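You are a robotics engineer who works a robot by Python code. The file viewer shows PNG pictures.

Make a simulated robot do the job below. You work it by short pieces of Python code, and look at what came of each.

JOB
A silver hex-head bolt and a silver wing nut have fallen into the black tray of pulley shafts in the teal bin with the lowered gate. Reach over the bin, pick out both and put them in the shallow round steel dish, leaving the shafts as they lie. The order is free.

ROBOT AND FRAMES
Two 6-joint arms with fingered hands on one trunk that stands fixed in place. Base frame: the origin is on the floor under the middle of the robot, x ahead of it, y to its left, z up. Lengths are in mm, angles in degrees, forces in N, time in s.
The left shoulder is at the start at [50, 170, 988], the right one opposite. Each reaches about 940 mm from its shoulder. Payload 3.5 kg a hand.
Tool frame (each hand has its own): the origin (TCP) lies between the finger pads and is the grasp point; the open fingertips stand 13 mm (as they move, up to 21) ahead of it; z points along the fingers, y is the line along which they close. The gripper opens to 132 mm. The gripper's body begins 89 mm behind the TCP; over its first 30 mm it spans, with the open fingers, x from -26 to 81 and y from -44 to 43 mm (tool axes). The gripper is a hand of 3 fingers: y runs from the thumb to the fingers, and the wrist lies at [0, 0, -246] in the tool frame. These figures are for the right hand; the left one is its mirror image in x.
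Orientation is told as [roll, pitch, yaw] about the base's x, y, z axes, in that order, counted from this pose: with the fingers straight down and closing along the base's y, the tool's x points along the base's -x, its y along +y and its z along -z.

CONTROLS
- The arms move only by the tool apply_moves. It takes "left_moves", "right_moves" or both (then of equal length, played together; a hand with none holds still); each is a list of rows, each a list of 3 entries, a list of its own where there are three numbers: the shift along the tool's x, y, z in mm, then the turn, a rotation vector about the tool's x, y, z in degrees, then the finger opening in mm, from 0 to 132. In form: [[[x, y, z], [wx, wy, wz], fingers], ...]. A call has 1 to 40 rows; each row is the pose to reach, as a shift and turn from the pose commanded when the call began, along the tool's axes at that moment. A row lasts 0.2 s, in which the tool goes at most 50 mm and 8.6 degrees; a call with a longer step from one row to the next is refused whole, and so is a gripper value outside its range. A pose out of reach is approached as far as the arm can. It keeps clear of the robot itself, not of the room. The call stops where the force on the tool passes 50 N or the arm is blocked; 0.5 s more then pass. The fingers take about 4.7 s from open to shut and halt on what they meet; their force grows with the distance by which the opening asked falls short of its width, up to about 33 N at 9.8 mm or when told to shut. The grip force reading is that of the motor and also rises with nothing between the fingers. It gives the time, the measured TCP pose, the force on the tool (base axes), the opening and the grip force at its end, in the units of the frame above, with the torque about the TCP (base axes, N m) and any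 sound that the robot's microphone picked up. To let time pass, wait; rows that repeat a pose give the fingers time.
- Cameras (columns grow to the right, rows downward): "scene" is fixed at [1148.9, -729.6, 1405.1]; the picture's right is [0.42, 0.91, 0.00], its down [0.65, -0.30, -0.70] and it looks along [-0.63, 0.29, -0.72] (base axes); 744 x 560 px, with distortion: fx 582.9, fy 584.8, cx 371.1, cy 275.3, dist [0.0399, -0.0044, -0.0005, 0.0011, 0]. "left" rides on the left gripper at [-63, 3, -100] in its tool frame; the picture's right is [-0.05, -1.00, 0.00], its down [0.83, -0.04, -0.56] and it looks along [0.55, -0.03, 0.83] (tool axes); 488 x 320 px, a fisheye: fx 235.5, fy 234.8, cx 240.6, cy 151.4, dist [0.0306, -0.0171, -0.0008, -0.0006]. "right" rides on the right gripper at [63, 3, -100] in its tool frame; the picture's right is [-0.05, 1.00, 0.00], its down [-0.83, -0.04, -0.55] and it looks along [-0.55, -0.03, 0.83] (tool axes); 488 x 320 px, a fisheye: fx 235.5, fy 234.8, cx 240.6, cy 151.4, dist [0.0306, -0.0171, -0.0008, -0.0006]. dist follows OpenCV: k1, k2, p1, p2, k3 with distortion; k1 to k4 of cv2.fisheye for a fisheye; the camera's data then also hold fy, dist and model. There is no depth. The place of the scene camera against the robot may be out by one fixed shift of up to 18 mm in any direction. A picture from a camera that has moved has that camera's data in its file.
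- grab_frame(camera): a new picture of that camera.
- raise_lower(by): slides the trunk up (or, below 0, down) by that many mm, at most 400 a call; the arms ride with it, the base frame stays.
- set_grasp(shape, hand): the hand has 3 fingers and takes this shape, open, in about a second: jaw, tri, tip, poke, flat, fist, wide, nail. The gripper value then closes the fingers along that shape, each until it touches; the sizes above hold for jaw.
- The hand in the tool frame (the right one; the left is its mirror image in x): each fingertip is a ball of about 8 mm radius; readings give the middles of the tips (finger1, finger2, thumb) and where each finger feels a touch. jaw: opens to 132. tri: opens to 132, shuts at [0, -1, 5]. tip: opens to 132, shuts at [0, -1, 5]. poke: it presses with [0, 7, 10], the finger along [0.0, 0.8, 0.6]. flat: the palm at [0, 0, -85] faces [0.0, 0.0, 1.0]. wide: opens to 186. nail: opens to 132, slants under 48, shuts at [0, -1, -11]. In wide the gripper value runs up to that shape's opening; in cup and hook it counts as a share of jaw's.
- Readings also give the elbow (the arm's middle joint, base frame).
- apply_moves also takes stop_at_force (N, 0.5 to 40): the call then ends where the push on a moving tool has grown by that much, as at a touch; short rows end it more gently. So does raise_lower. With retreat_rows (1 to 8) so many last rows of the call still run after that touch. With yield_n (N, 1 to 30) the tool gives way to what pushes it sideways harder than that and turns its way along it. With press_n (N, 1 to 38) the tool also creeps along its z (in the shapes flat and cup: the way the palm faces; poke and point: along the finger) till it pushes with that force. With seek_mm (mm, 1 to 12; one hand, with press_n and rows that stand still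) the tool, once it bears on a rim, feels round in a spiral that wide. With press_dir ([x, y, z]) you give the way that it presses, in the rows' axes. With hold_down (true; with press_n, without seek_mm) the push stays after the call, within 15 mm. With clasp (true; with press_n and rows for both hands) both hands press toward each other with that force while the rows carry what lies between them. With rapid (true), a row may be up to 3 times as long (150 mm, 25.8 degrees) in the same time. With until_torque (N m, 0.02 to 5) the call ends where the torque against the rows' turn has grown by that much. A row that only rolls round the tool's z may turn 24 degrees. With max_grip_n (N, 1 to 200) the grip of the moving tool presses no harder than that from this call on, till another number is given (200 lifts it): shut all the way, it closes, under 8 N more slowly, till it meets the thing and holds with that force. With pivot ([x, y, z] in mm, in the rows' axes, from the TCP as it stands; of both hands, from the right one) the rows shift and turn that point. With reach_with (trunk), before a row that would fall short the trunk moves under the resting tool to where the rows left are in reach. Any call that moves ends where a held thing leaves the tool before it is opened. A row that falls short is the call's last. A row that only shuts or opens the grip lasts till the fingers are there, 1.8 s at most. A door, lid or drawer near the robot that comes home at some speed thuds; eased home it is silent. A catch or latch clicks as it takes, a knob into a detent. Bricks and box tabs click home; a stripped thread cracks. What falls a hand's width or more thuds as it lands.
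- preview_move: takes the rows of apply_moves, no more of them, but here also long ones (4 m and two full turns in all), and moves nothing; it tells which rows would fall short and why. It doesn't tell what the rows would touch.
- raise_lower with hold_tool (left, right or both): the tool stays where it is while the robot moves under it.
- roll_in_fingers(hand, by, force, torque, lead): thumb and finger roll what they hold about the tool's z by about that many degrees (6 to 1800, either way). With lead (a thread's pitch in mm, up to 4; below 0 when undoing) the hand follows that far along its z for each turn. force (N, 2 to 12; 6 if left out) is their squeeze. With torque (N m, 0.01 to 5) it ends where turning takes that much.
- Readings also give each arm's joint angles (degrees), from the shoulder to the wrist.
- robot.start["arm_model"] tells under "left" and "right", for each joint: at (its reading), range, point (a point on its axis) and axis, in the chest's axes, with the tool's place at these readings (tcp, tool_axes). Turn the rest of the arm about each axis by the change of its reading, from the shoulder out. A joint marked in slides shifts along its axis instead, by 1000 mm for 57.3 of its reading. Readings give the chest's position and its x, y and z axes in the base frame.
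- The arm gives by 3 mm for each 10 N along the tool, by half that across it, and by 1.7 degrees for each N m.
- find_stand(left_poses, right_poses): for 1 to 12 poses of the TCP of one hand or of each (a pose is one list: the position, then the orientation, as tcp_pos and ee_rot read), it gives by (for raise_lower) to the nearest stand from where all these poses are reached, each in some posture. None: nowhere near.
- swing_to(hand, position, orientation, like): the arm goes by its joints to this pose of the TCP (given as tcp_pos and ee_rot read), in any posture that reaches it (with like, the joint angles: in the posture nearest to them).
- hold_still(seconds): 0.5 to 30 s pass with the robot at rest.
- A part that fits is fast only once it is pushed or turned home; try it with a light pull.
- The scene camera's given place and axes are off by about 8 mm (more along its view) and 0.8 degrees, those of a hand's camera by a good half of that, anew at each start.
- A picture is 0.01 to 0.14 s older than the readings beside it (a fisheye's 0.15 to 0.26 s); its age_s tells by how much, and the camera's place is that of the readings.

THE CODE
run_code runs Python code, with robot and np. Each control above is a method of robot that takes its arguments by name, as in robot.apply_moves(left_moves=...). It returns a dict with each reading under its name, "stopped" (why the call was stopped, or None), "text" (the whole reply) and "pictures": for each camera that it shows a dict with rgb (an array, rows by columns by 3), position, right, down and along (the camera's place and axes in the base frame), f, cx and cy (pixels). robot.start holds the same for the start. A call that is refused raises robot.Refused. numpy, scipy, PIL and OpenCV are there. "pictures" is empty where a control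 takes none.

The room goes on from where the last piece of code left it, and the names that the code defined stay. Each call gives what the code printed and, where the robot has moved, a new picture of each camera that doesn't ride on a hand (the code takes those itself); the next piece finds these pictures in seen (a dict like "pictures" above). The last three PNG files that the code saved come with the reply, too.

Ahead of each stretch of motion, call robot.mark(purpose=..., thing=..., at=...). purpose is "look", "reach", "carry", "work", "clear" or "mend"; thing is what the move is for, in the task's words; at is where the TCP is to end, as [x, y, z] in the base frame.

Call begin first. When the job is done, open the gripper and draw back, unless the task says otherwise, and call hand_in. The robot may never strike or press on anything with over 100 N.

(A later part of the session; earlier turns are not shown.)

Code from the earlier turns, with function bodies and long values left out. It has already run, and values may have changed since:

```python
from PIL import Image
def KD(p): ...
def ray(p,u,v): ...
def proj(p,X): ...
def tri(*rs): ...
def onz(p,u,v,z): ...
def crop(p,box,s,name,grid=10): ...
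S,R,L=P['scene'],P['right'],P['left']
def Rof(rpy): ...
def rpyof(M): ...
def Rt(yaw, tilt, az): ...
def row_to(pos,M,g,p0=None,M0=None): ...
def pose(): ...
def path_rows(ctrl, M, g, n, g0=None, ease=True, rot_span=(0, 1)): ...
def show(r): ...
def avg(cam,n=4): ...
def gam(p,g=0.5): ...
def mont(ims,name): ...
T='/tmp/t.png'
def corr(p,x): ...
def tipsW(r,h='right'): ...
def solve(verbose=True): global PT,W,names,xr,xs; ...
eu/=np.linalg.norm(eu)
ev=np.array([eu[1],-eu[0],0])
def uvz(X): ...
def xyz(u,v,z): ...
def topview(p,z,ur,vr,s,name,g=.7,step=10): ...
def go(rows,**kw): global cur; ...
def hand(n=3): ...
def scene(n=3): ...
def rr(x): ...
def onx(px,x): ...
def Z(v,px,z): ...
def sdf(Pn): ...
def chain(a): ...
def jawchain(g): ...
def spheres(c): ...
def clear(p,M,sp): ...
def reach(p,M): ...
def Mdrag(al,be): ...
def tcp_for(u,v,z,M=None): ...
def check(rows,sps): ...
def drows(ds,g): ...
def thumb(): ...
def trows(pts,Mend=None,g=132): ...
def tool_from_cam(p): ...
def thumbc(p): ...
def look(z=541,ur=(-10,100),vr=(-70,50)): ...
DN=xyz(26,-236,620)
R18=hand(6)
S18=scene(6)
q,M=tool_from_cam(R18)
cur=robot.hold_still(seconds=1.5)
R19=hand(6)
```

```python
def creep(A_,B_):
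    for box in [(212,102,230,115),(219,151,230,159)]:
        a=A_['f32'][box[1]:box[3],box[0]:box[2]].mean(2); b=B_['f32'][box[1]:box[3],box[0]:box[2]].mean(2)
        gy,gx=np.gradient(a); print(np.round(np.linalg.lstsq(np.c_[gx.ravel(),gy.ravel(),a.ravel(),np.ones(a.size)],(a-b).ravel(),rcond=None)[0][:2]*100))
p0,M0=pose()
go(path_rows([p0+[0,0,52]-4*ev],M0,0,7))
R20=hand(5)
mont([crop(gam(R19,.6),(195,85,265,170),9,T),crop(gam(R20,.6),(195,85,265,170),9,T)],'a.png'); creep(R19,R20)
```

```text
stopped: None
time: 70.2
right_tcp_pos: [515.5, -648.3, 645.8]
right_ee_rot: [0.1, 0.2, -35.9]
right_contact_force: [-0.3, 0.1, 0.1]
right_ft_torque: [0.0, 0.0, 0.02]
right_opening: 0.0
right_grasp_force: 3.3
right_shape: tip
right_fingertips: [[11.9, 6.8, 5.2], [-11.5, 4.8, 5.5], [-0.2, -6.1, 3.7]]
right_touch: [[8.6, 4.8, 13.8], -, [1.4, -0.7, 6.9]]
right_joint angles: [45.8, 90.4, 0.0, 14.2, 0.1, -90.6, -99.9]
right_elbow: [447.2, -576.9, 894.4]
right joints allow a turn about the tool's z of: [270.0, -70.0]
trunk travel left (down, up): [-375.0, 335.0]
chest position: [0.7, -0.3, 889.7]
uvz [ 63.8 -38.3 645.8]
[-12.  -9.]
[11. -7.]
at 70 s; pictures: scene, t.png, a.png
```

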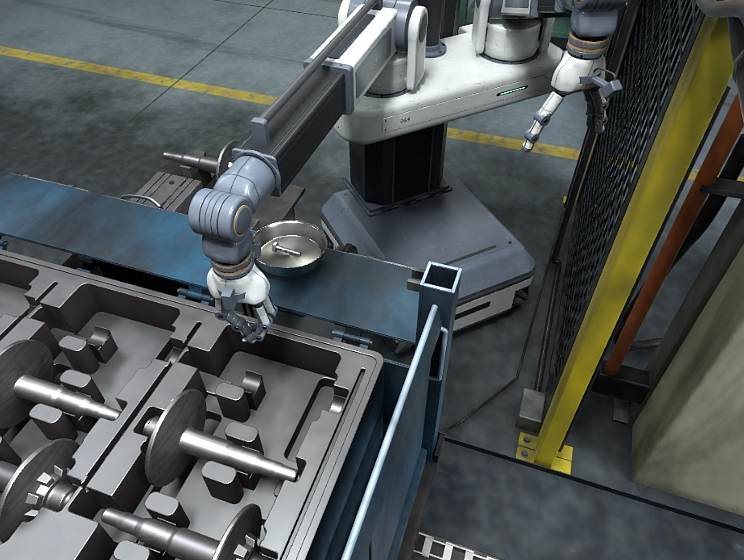

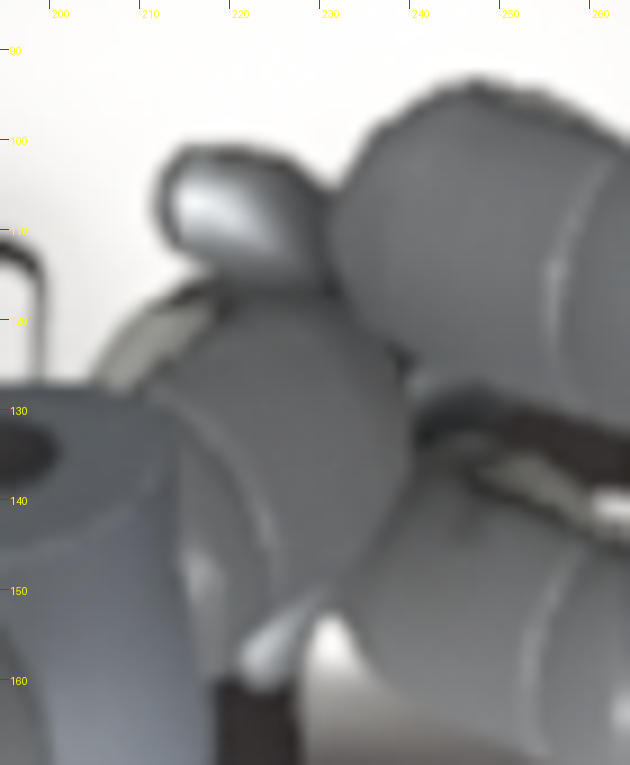

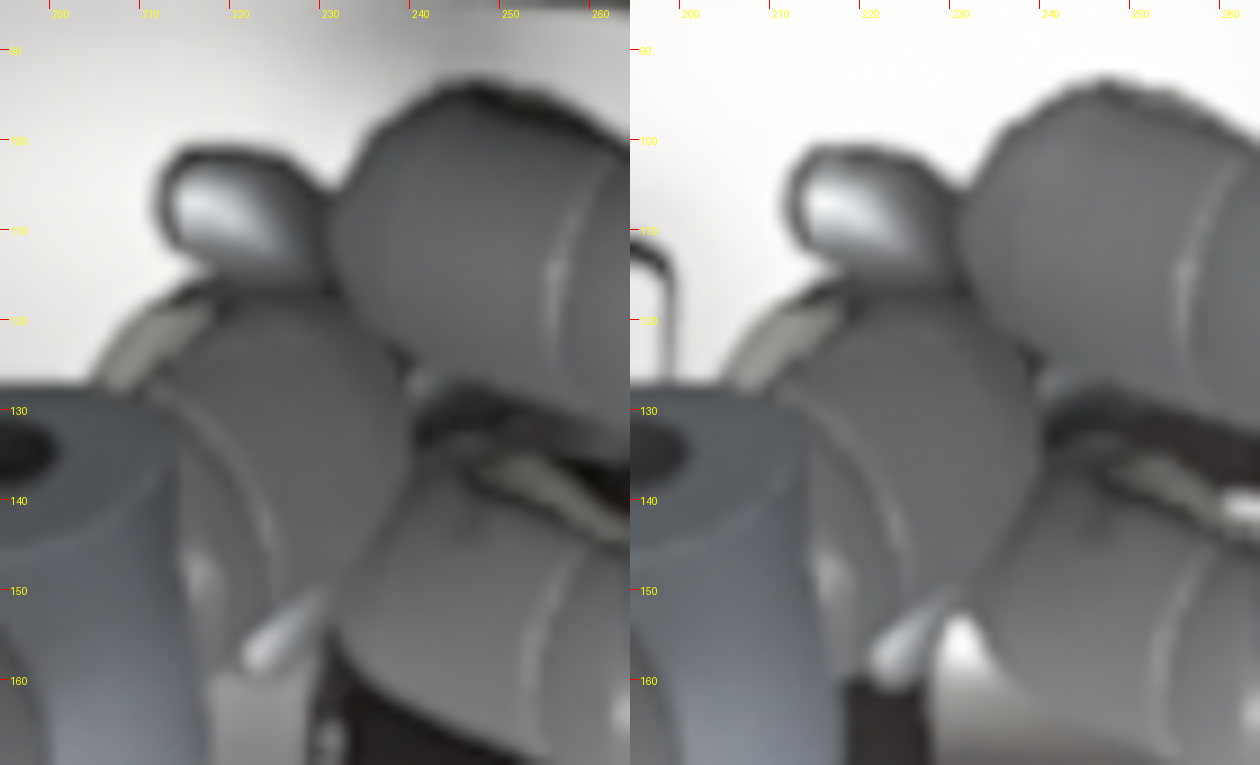

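```python
p0,M0=pose()
rows=path_rows([xyz(56,-90,685),xyz(26,-236,700),xyz(26,-236,648)],Rof([0,0,-44]),0,15)
for r in rows: print(uvz(p0+M0@np.array(r[0])),end=' ')
go(rows)
R21=hand(); S21=scene()
Image.fromarray(gam(R21,.9)['rgb']).resize((1464,960),Image.BICUBIC).save('a.png')
topview(R21,610,(-60,120),(-320,-170),5,'b.png',g=1)
```

```text
[ 63.5 -40.4 647.3] [ 62.5 -46.5 651.3] [ 60.7 -57.2 657.2] [ 57.9 -72.9 664. ] [ 54.2 -93.4 670.7] [  49.6 -117.5  676.3] [  44.5 -143.5  680.1] [  39.5 -169.2  681.4] [  34.9 -192.2  679.9] [  31.1 -210.7  675.7] [  28.5 -223.8  669.4] [  26.9 -231.5  662.1] [  26.2 -235.   655.1] [  26.  -235.9  650. ] [  26. -236.  648.] stopped: None
time: 73.5
right_tcp_pos: [347.5, -537.2, 646.4]
right_ee_rot: [0.1, -0.1, -44.2]
right_contact_force: [-0.6, 0.4, 0.0]
right_ft_torque: [0.01, -0.02, -0.01]
right_opening: 0.0
right_grasp_force: 3.3
right_shape: tip
right_fingertips: [[11.9, 6.8, 5.2], [-11.5, 4.8, 5.5], [-0.2, -6.1, 3.7]]
right_touch: [[7.3, 5.3, 12.8], -, [1.1, 0.1, 7.6]]
right_joint angles: [50.9, 90.6, 0.0, 3.0, 0.1, -90.6, -96.9]
right_elbow: [283.9, -463.6, 893.0]
right joints allow a turn about the tool's z of: [260.0, -70.0]
trunk travel left (down, up): [-375.0, 335.0]
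chest position: [0.6, -0.1, 889.7]
uvz [  25.  -236.   646.4]
at 74 s; pictures: scene, a.png, b.png
```

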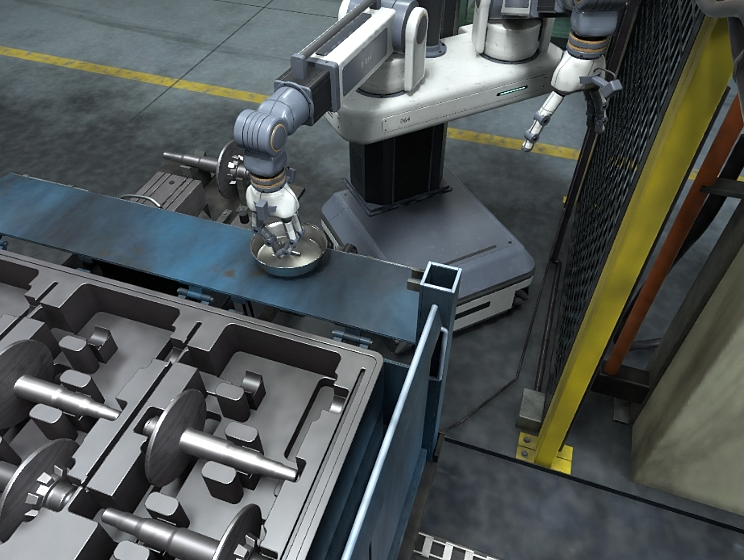

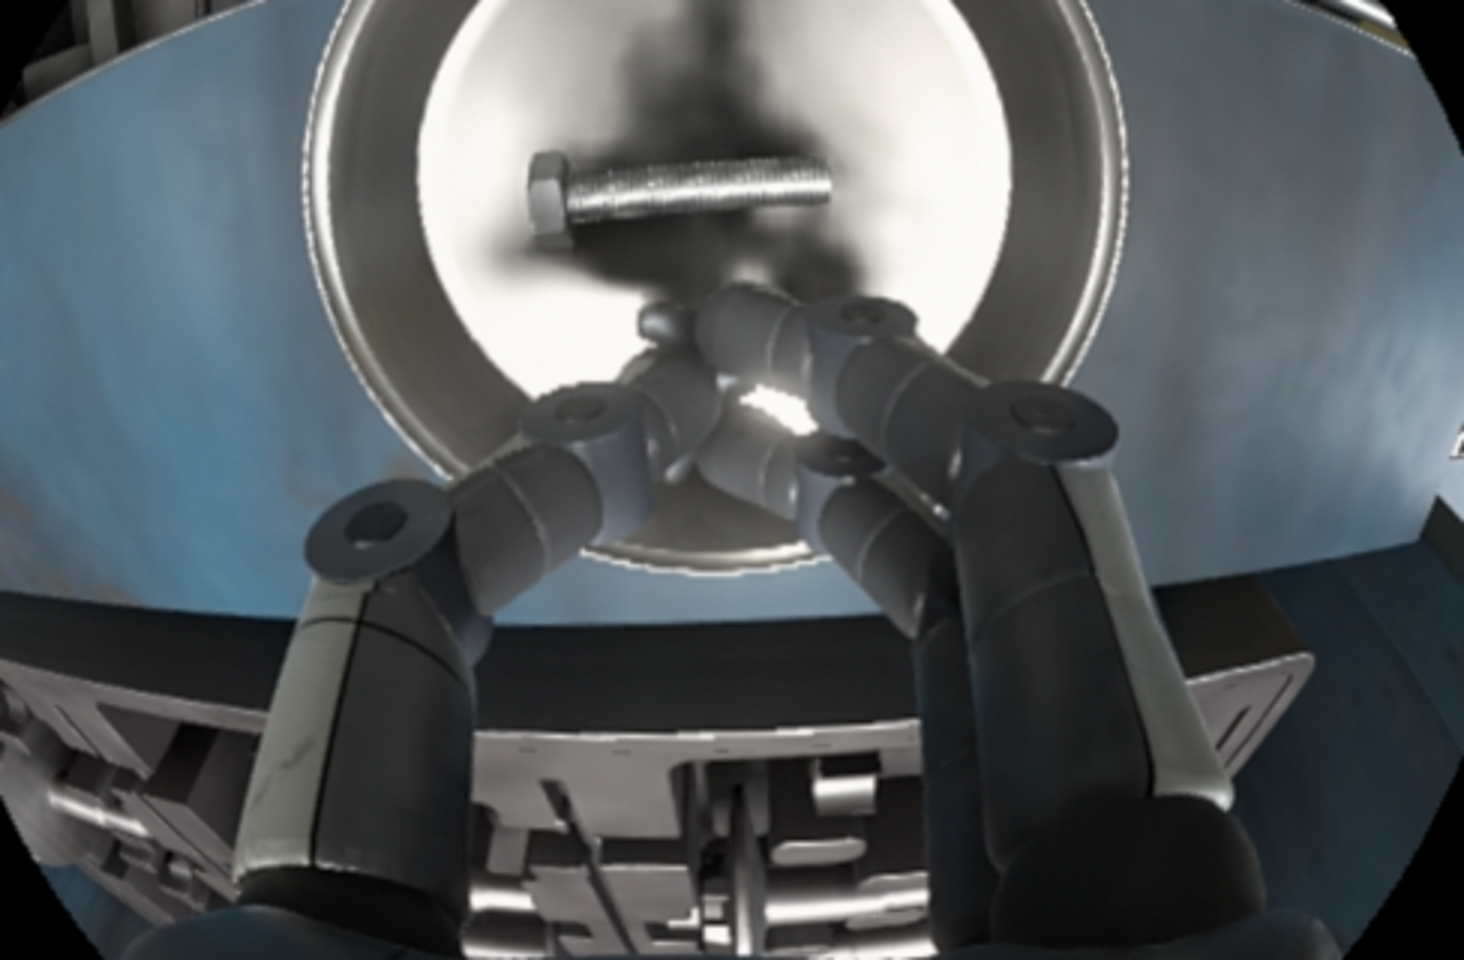

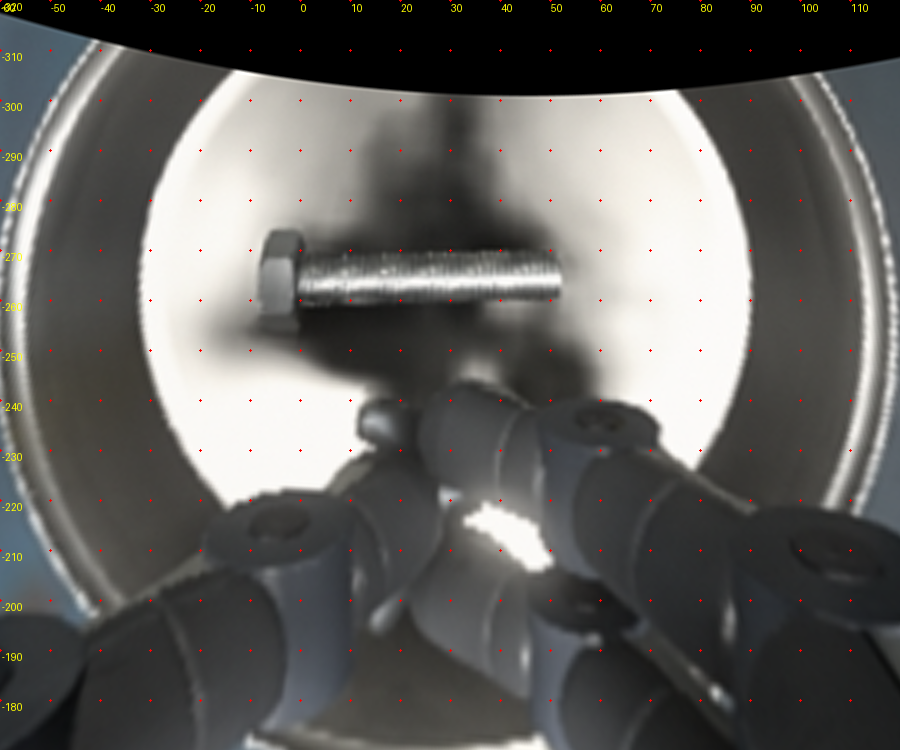

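```python
go([[[0,0,z],[0,0,0],0] for z in (4,9,13,16,18,20,21.5)],stop_at_force=2)
p0,M0=pose(); END=p0+np.array([0,0,150])-90*eu+20*ev
if p0[2]<632:
    robot.mark(purpose='clear',thing='silver wing nut',at=[float(x) for x in END])
    go([[[0,0,0],[0,0,0],26]])
    R22=hand()
    Image.fromarray(gam(R22,.9)['rgb']).resize((1464,960),Image.BICUBIC).save('a.png')
```

```text
stopped: stopped in row 7 (right hand): the force on the tool changed by as much as was asked; the commanded pose now lies on the row's line, as far along as the tool got
time: 75.6
right_tcp_pos: [348.3, -537.5, 628.4]
right_ee_rot: [0.1, 0.0, -44.0]
right_contact_force: [0.9, 0.8, 1.5]
right_ft_torque: [0.0, -0.06, 0.0]
right_opening: 0.0
right_grasp_force: 3.9
right_shape: tip
right_fingertips: [[11.9, 6.8, 5.2], [-11.5, 4.8, 5.5], [0.3, -6.2, 2.8]]
right_touch: [[9.2, 3.9, 11.6], [-9.5, 0.1, 7.5], [-0.2, 0.4, 7.3]]
right_joint angles: [50.9, 88.4, 0.0, 3.0, 0.1, -88.3, -96.9]
right_elbow: [283.7, -457.1, 880.6]
right joints allow a turn about the tool's z of: [260.0, -70.0]
trunk travel left (down, up): [-375.0, 335.0]
chest position: [0.5, -0.1, 889.7]
stopped in row 7 (right hand): the force on the tool changed by as much as was asked; the commanded pose now lies on the row's line, as far along as the tool got
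uvz [  25.3 -235.2  628.4]
stopped: None
time: 76.9
right_tcp_pos: [349.1, -536.7, 628.2]
right_ee_rot: [0.1, 0.0, -44.0]
right_contact_force: [0.1, -0.1, 0.8]
right_mean force: [0.06, 0.12, 0.72]
right_ft_torque: [-0.01, -0.02, -0.02]
right_opening: 27.8
right_grasp_force: 0.1
right_shape: tip
right_fingertips: [[12.0, 21.2, 5.4], [-12.8, 21.5, 5.0], [-0.3, -21.9, 4.2]]
right_joint angles: [50.8, 88.4, 0.0, 3.0, 0.1, -88.4, -96.8]
right_elbow: [281.8, -458.4, 879.0]
right joints allow a turn about the tool's z of: [260.0, -70.0]
trunk travel left (down, up): [-375.0, 335.0]
chest position: [0.5, -0.1, 889.7]
uvz [  26.4 -235.2  628.2]
at 77 s; pictures: scene, a.png
```

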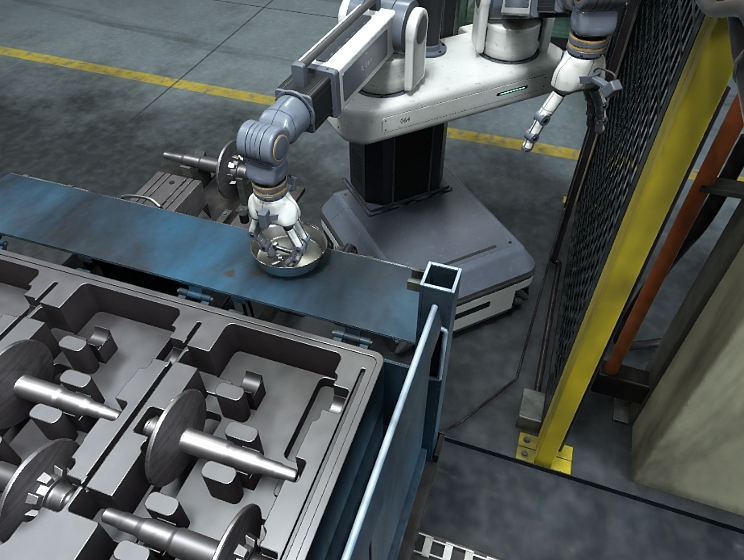

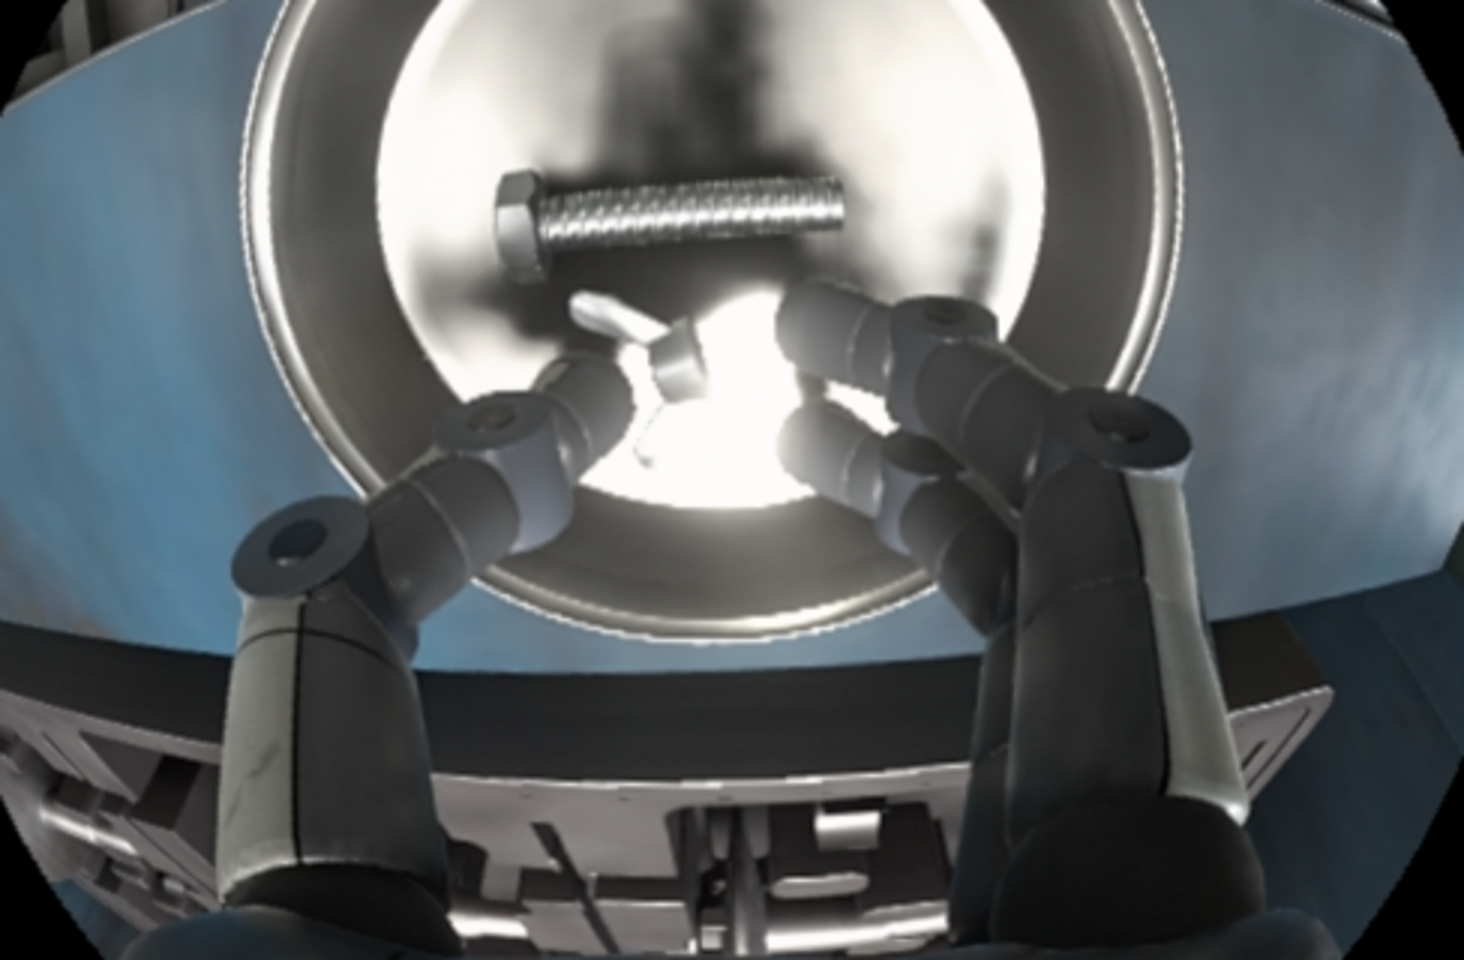

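```python
p0,M0=pose()
rows=path_rows([p0+[0,0,120],END],M0,26,11)
for i,r in enumerate(rows): r[2]=26. if i<2 else 80.
go(rows)
SF=scene(4); RF=hand()
mont([crop(S,(0,200,400,560),2,T,grid=50),crop(SF,(0,200,400,560),2,T,grid=50)],'a.png')
crop(SF,(240,210,340,290),9,'b.png')
Image.fromarray(RF['rgb']).resize((1464,960),Image.BICUBIC).save('c.png')
```

```text
stopped: None
time: 79.4
right_tcp_pos: [298.6, -614.7, 778.5]
right_ee_rot: [0.2, 0.0, -44.0]
right_contact_force: [0.2, 0.0, -0.1]
right_ft_torque: [-0.01, 0.01, 0.01]
right_opening: 77.9
right_grasp_force: 0.0
right_shape: tip
right_fingertips: [[12.7, 48.0, 5.1], [-11.3, 47.6, 4.7], [0.1, -48.8, 3.5]]
right_joint angles: [60.9, 105.0, 0.0, 6.1, 0.2, -105.1, -106.8]
right_elbow: [249.5, -533.2, 1001.5]
right joints allow a turn about the tool's z of: [270.0, -60.0]
trunk travel left (down, up): [-375.0, 335.0]
chest position: [0.5, -0.2, 889.7]
uvz [ -64.6 -216.4  778.5]
at 79 s; pictures: scene, a.png, b.png, c.png
```

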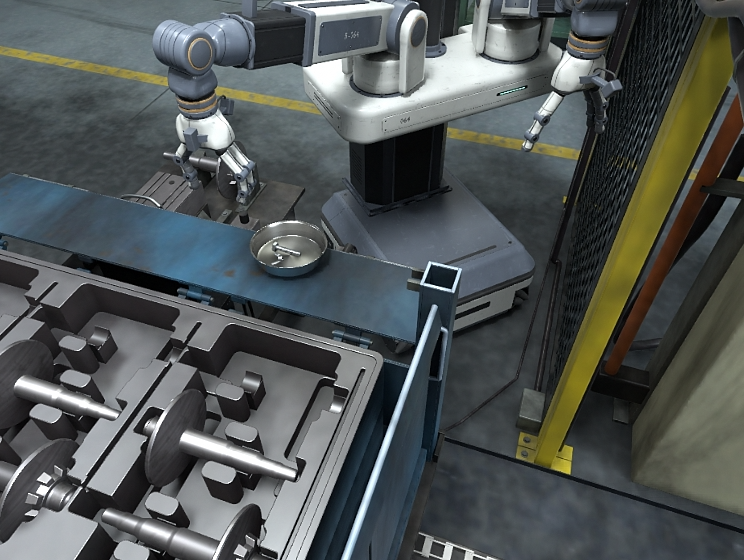

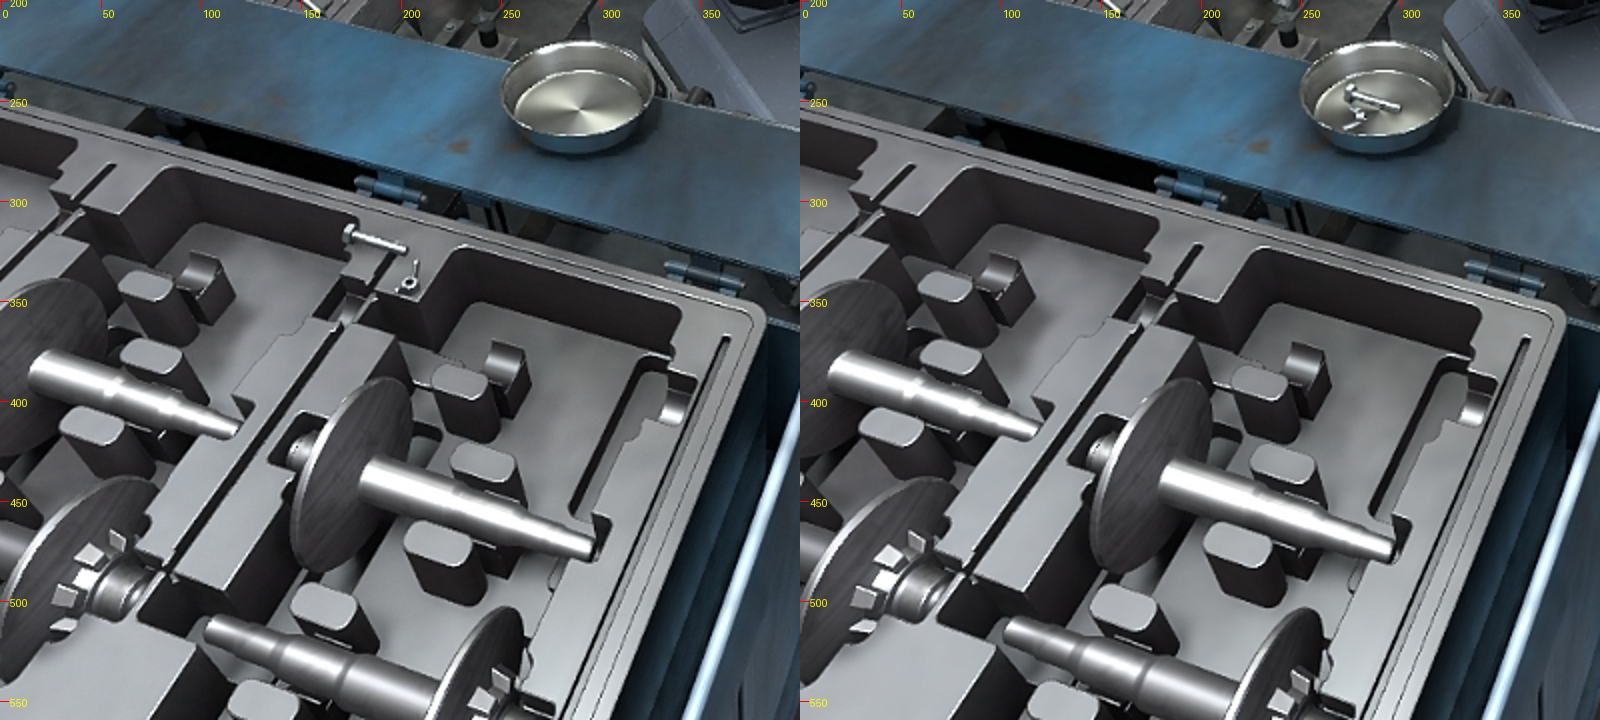

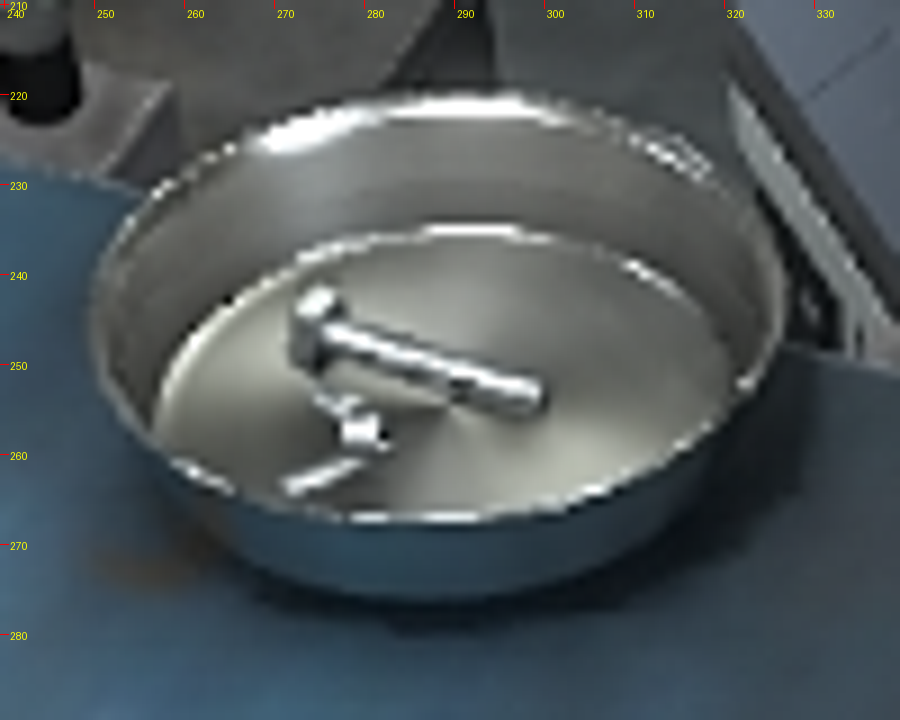

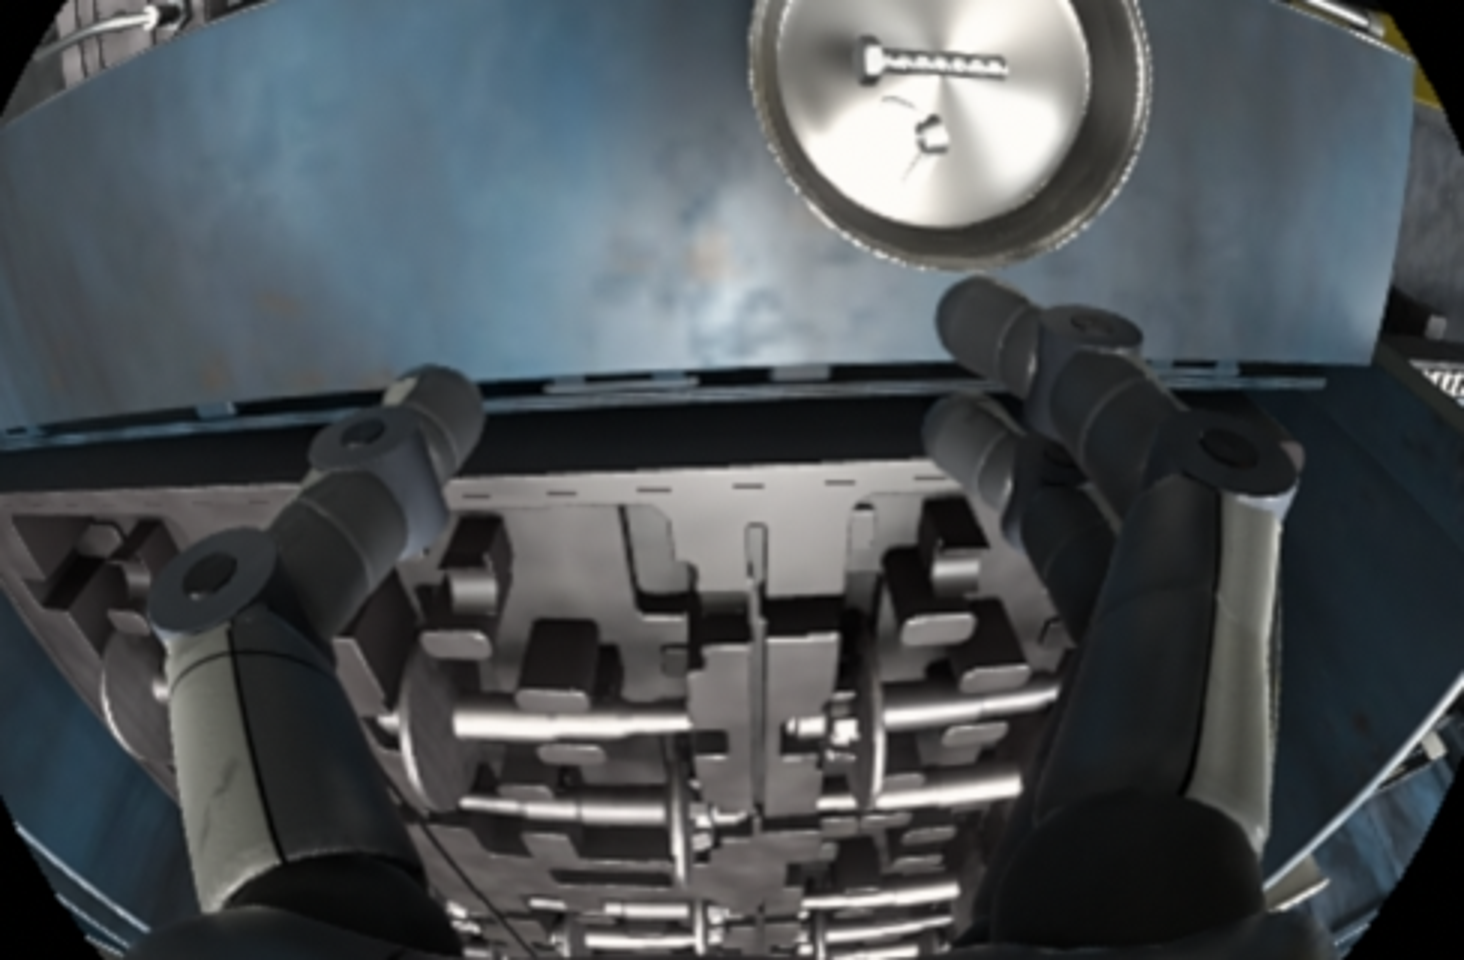

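Request:
hand_in()

```text
Handed in.
```

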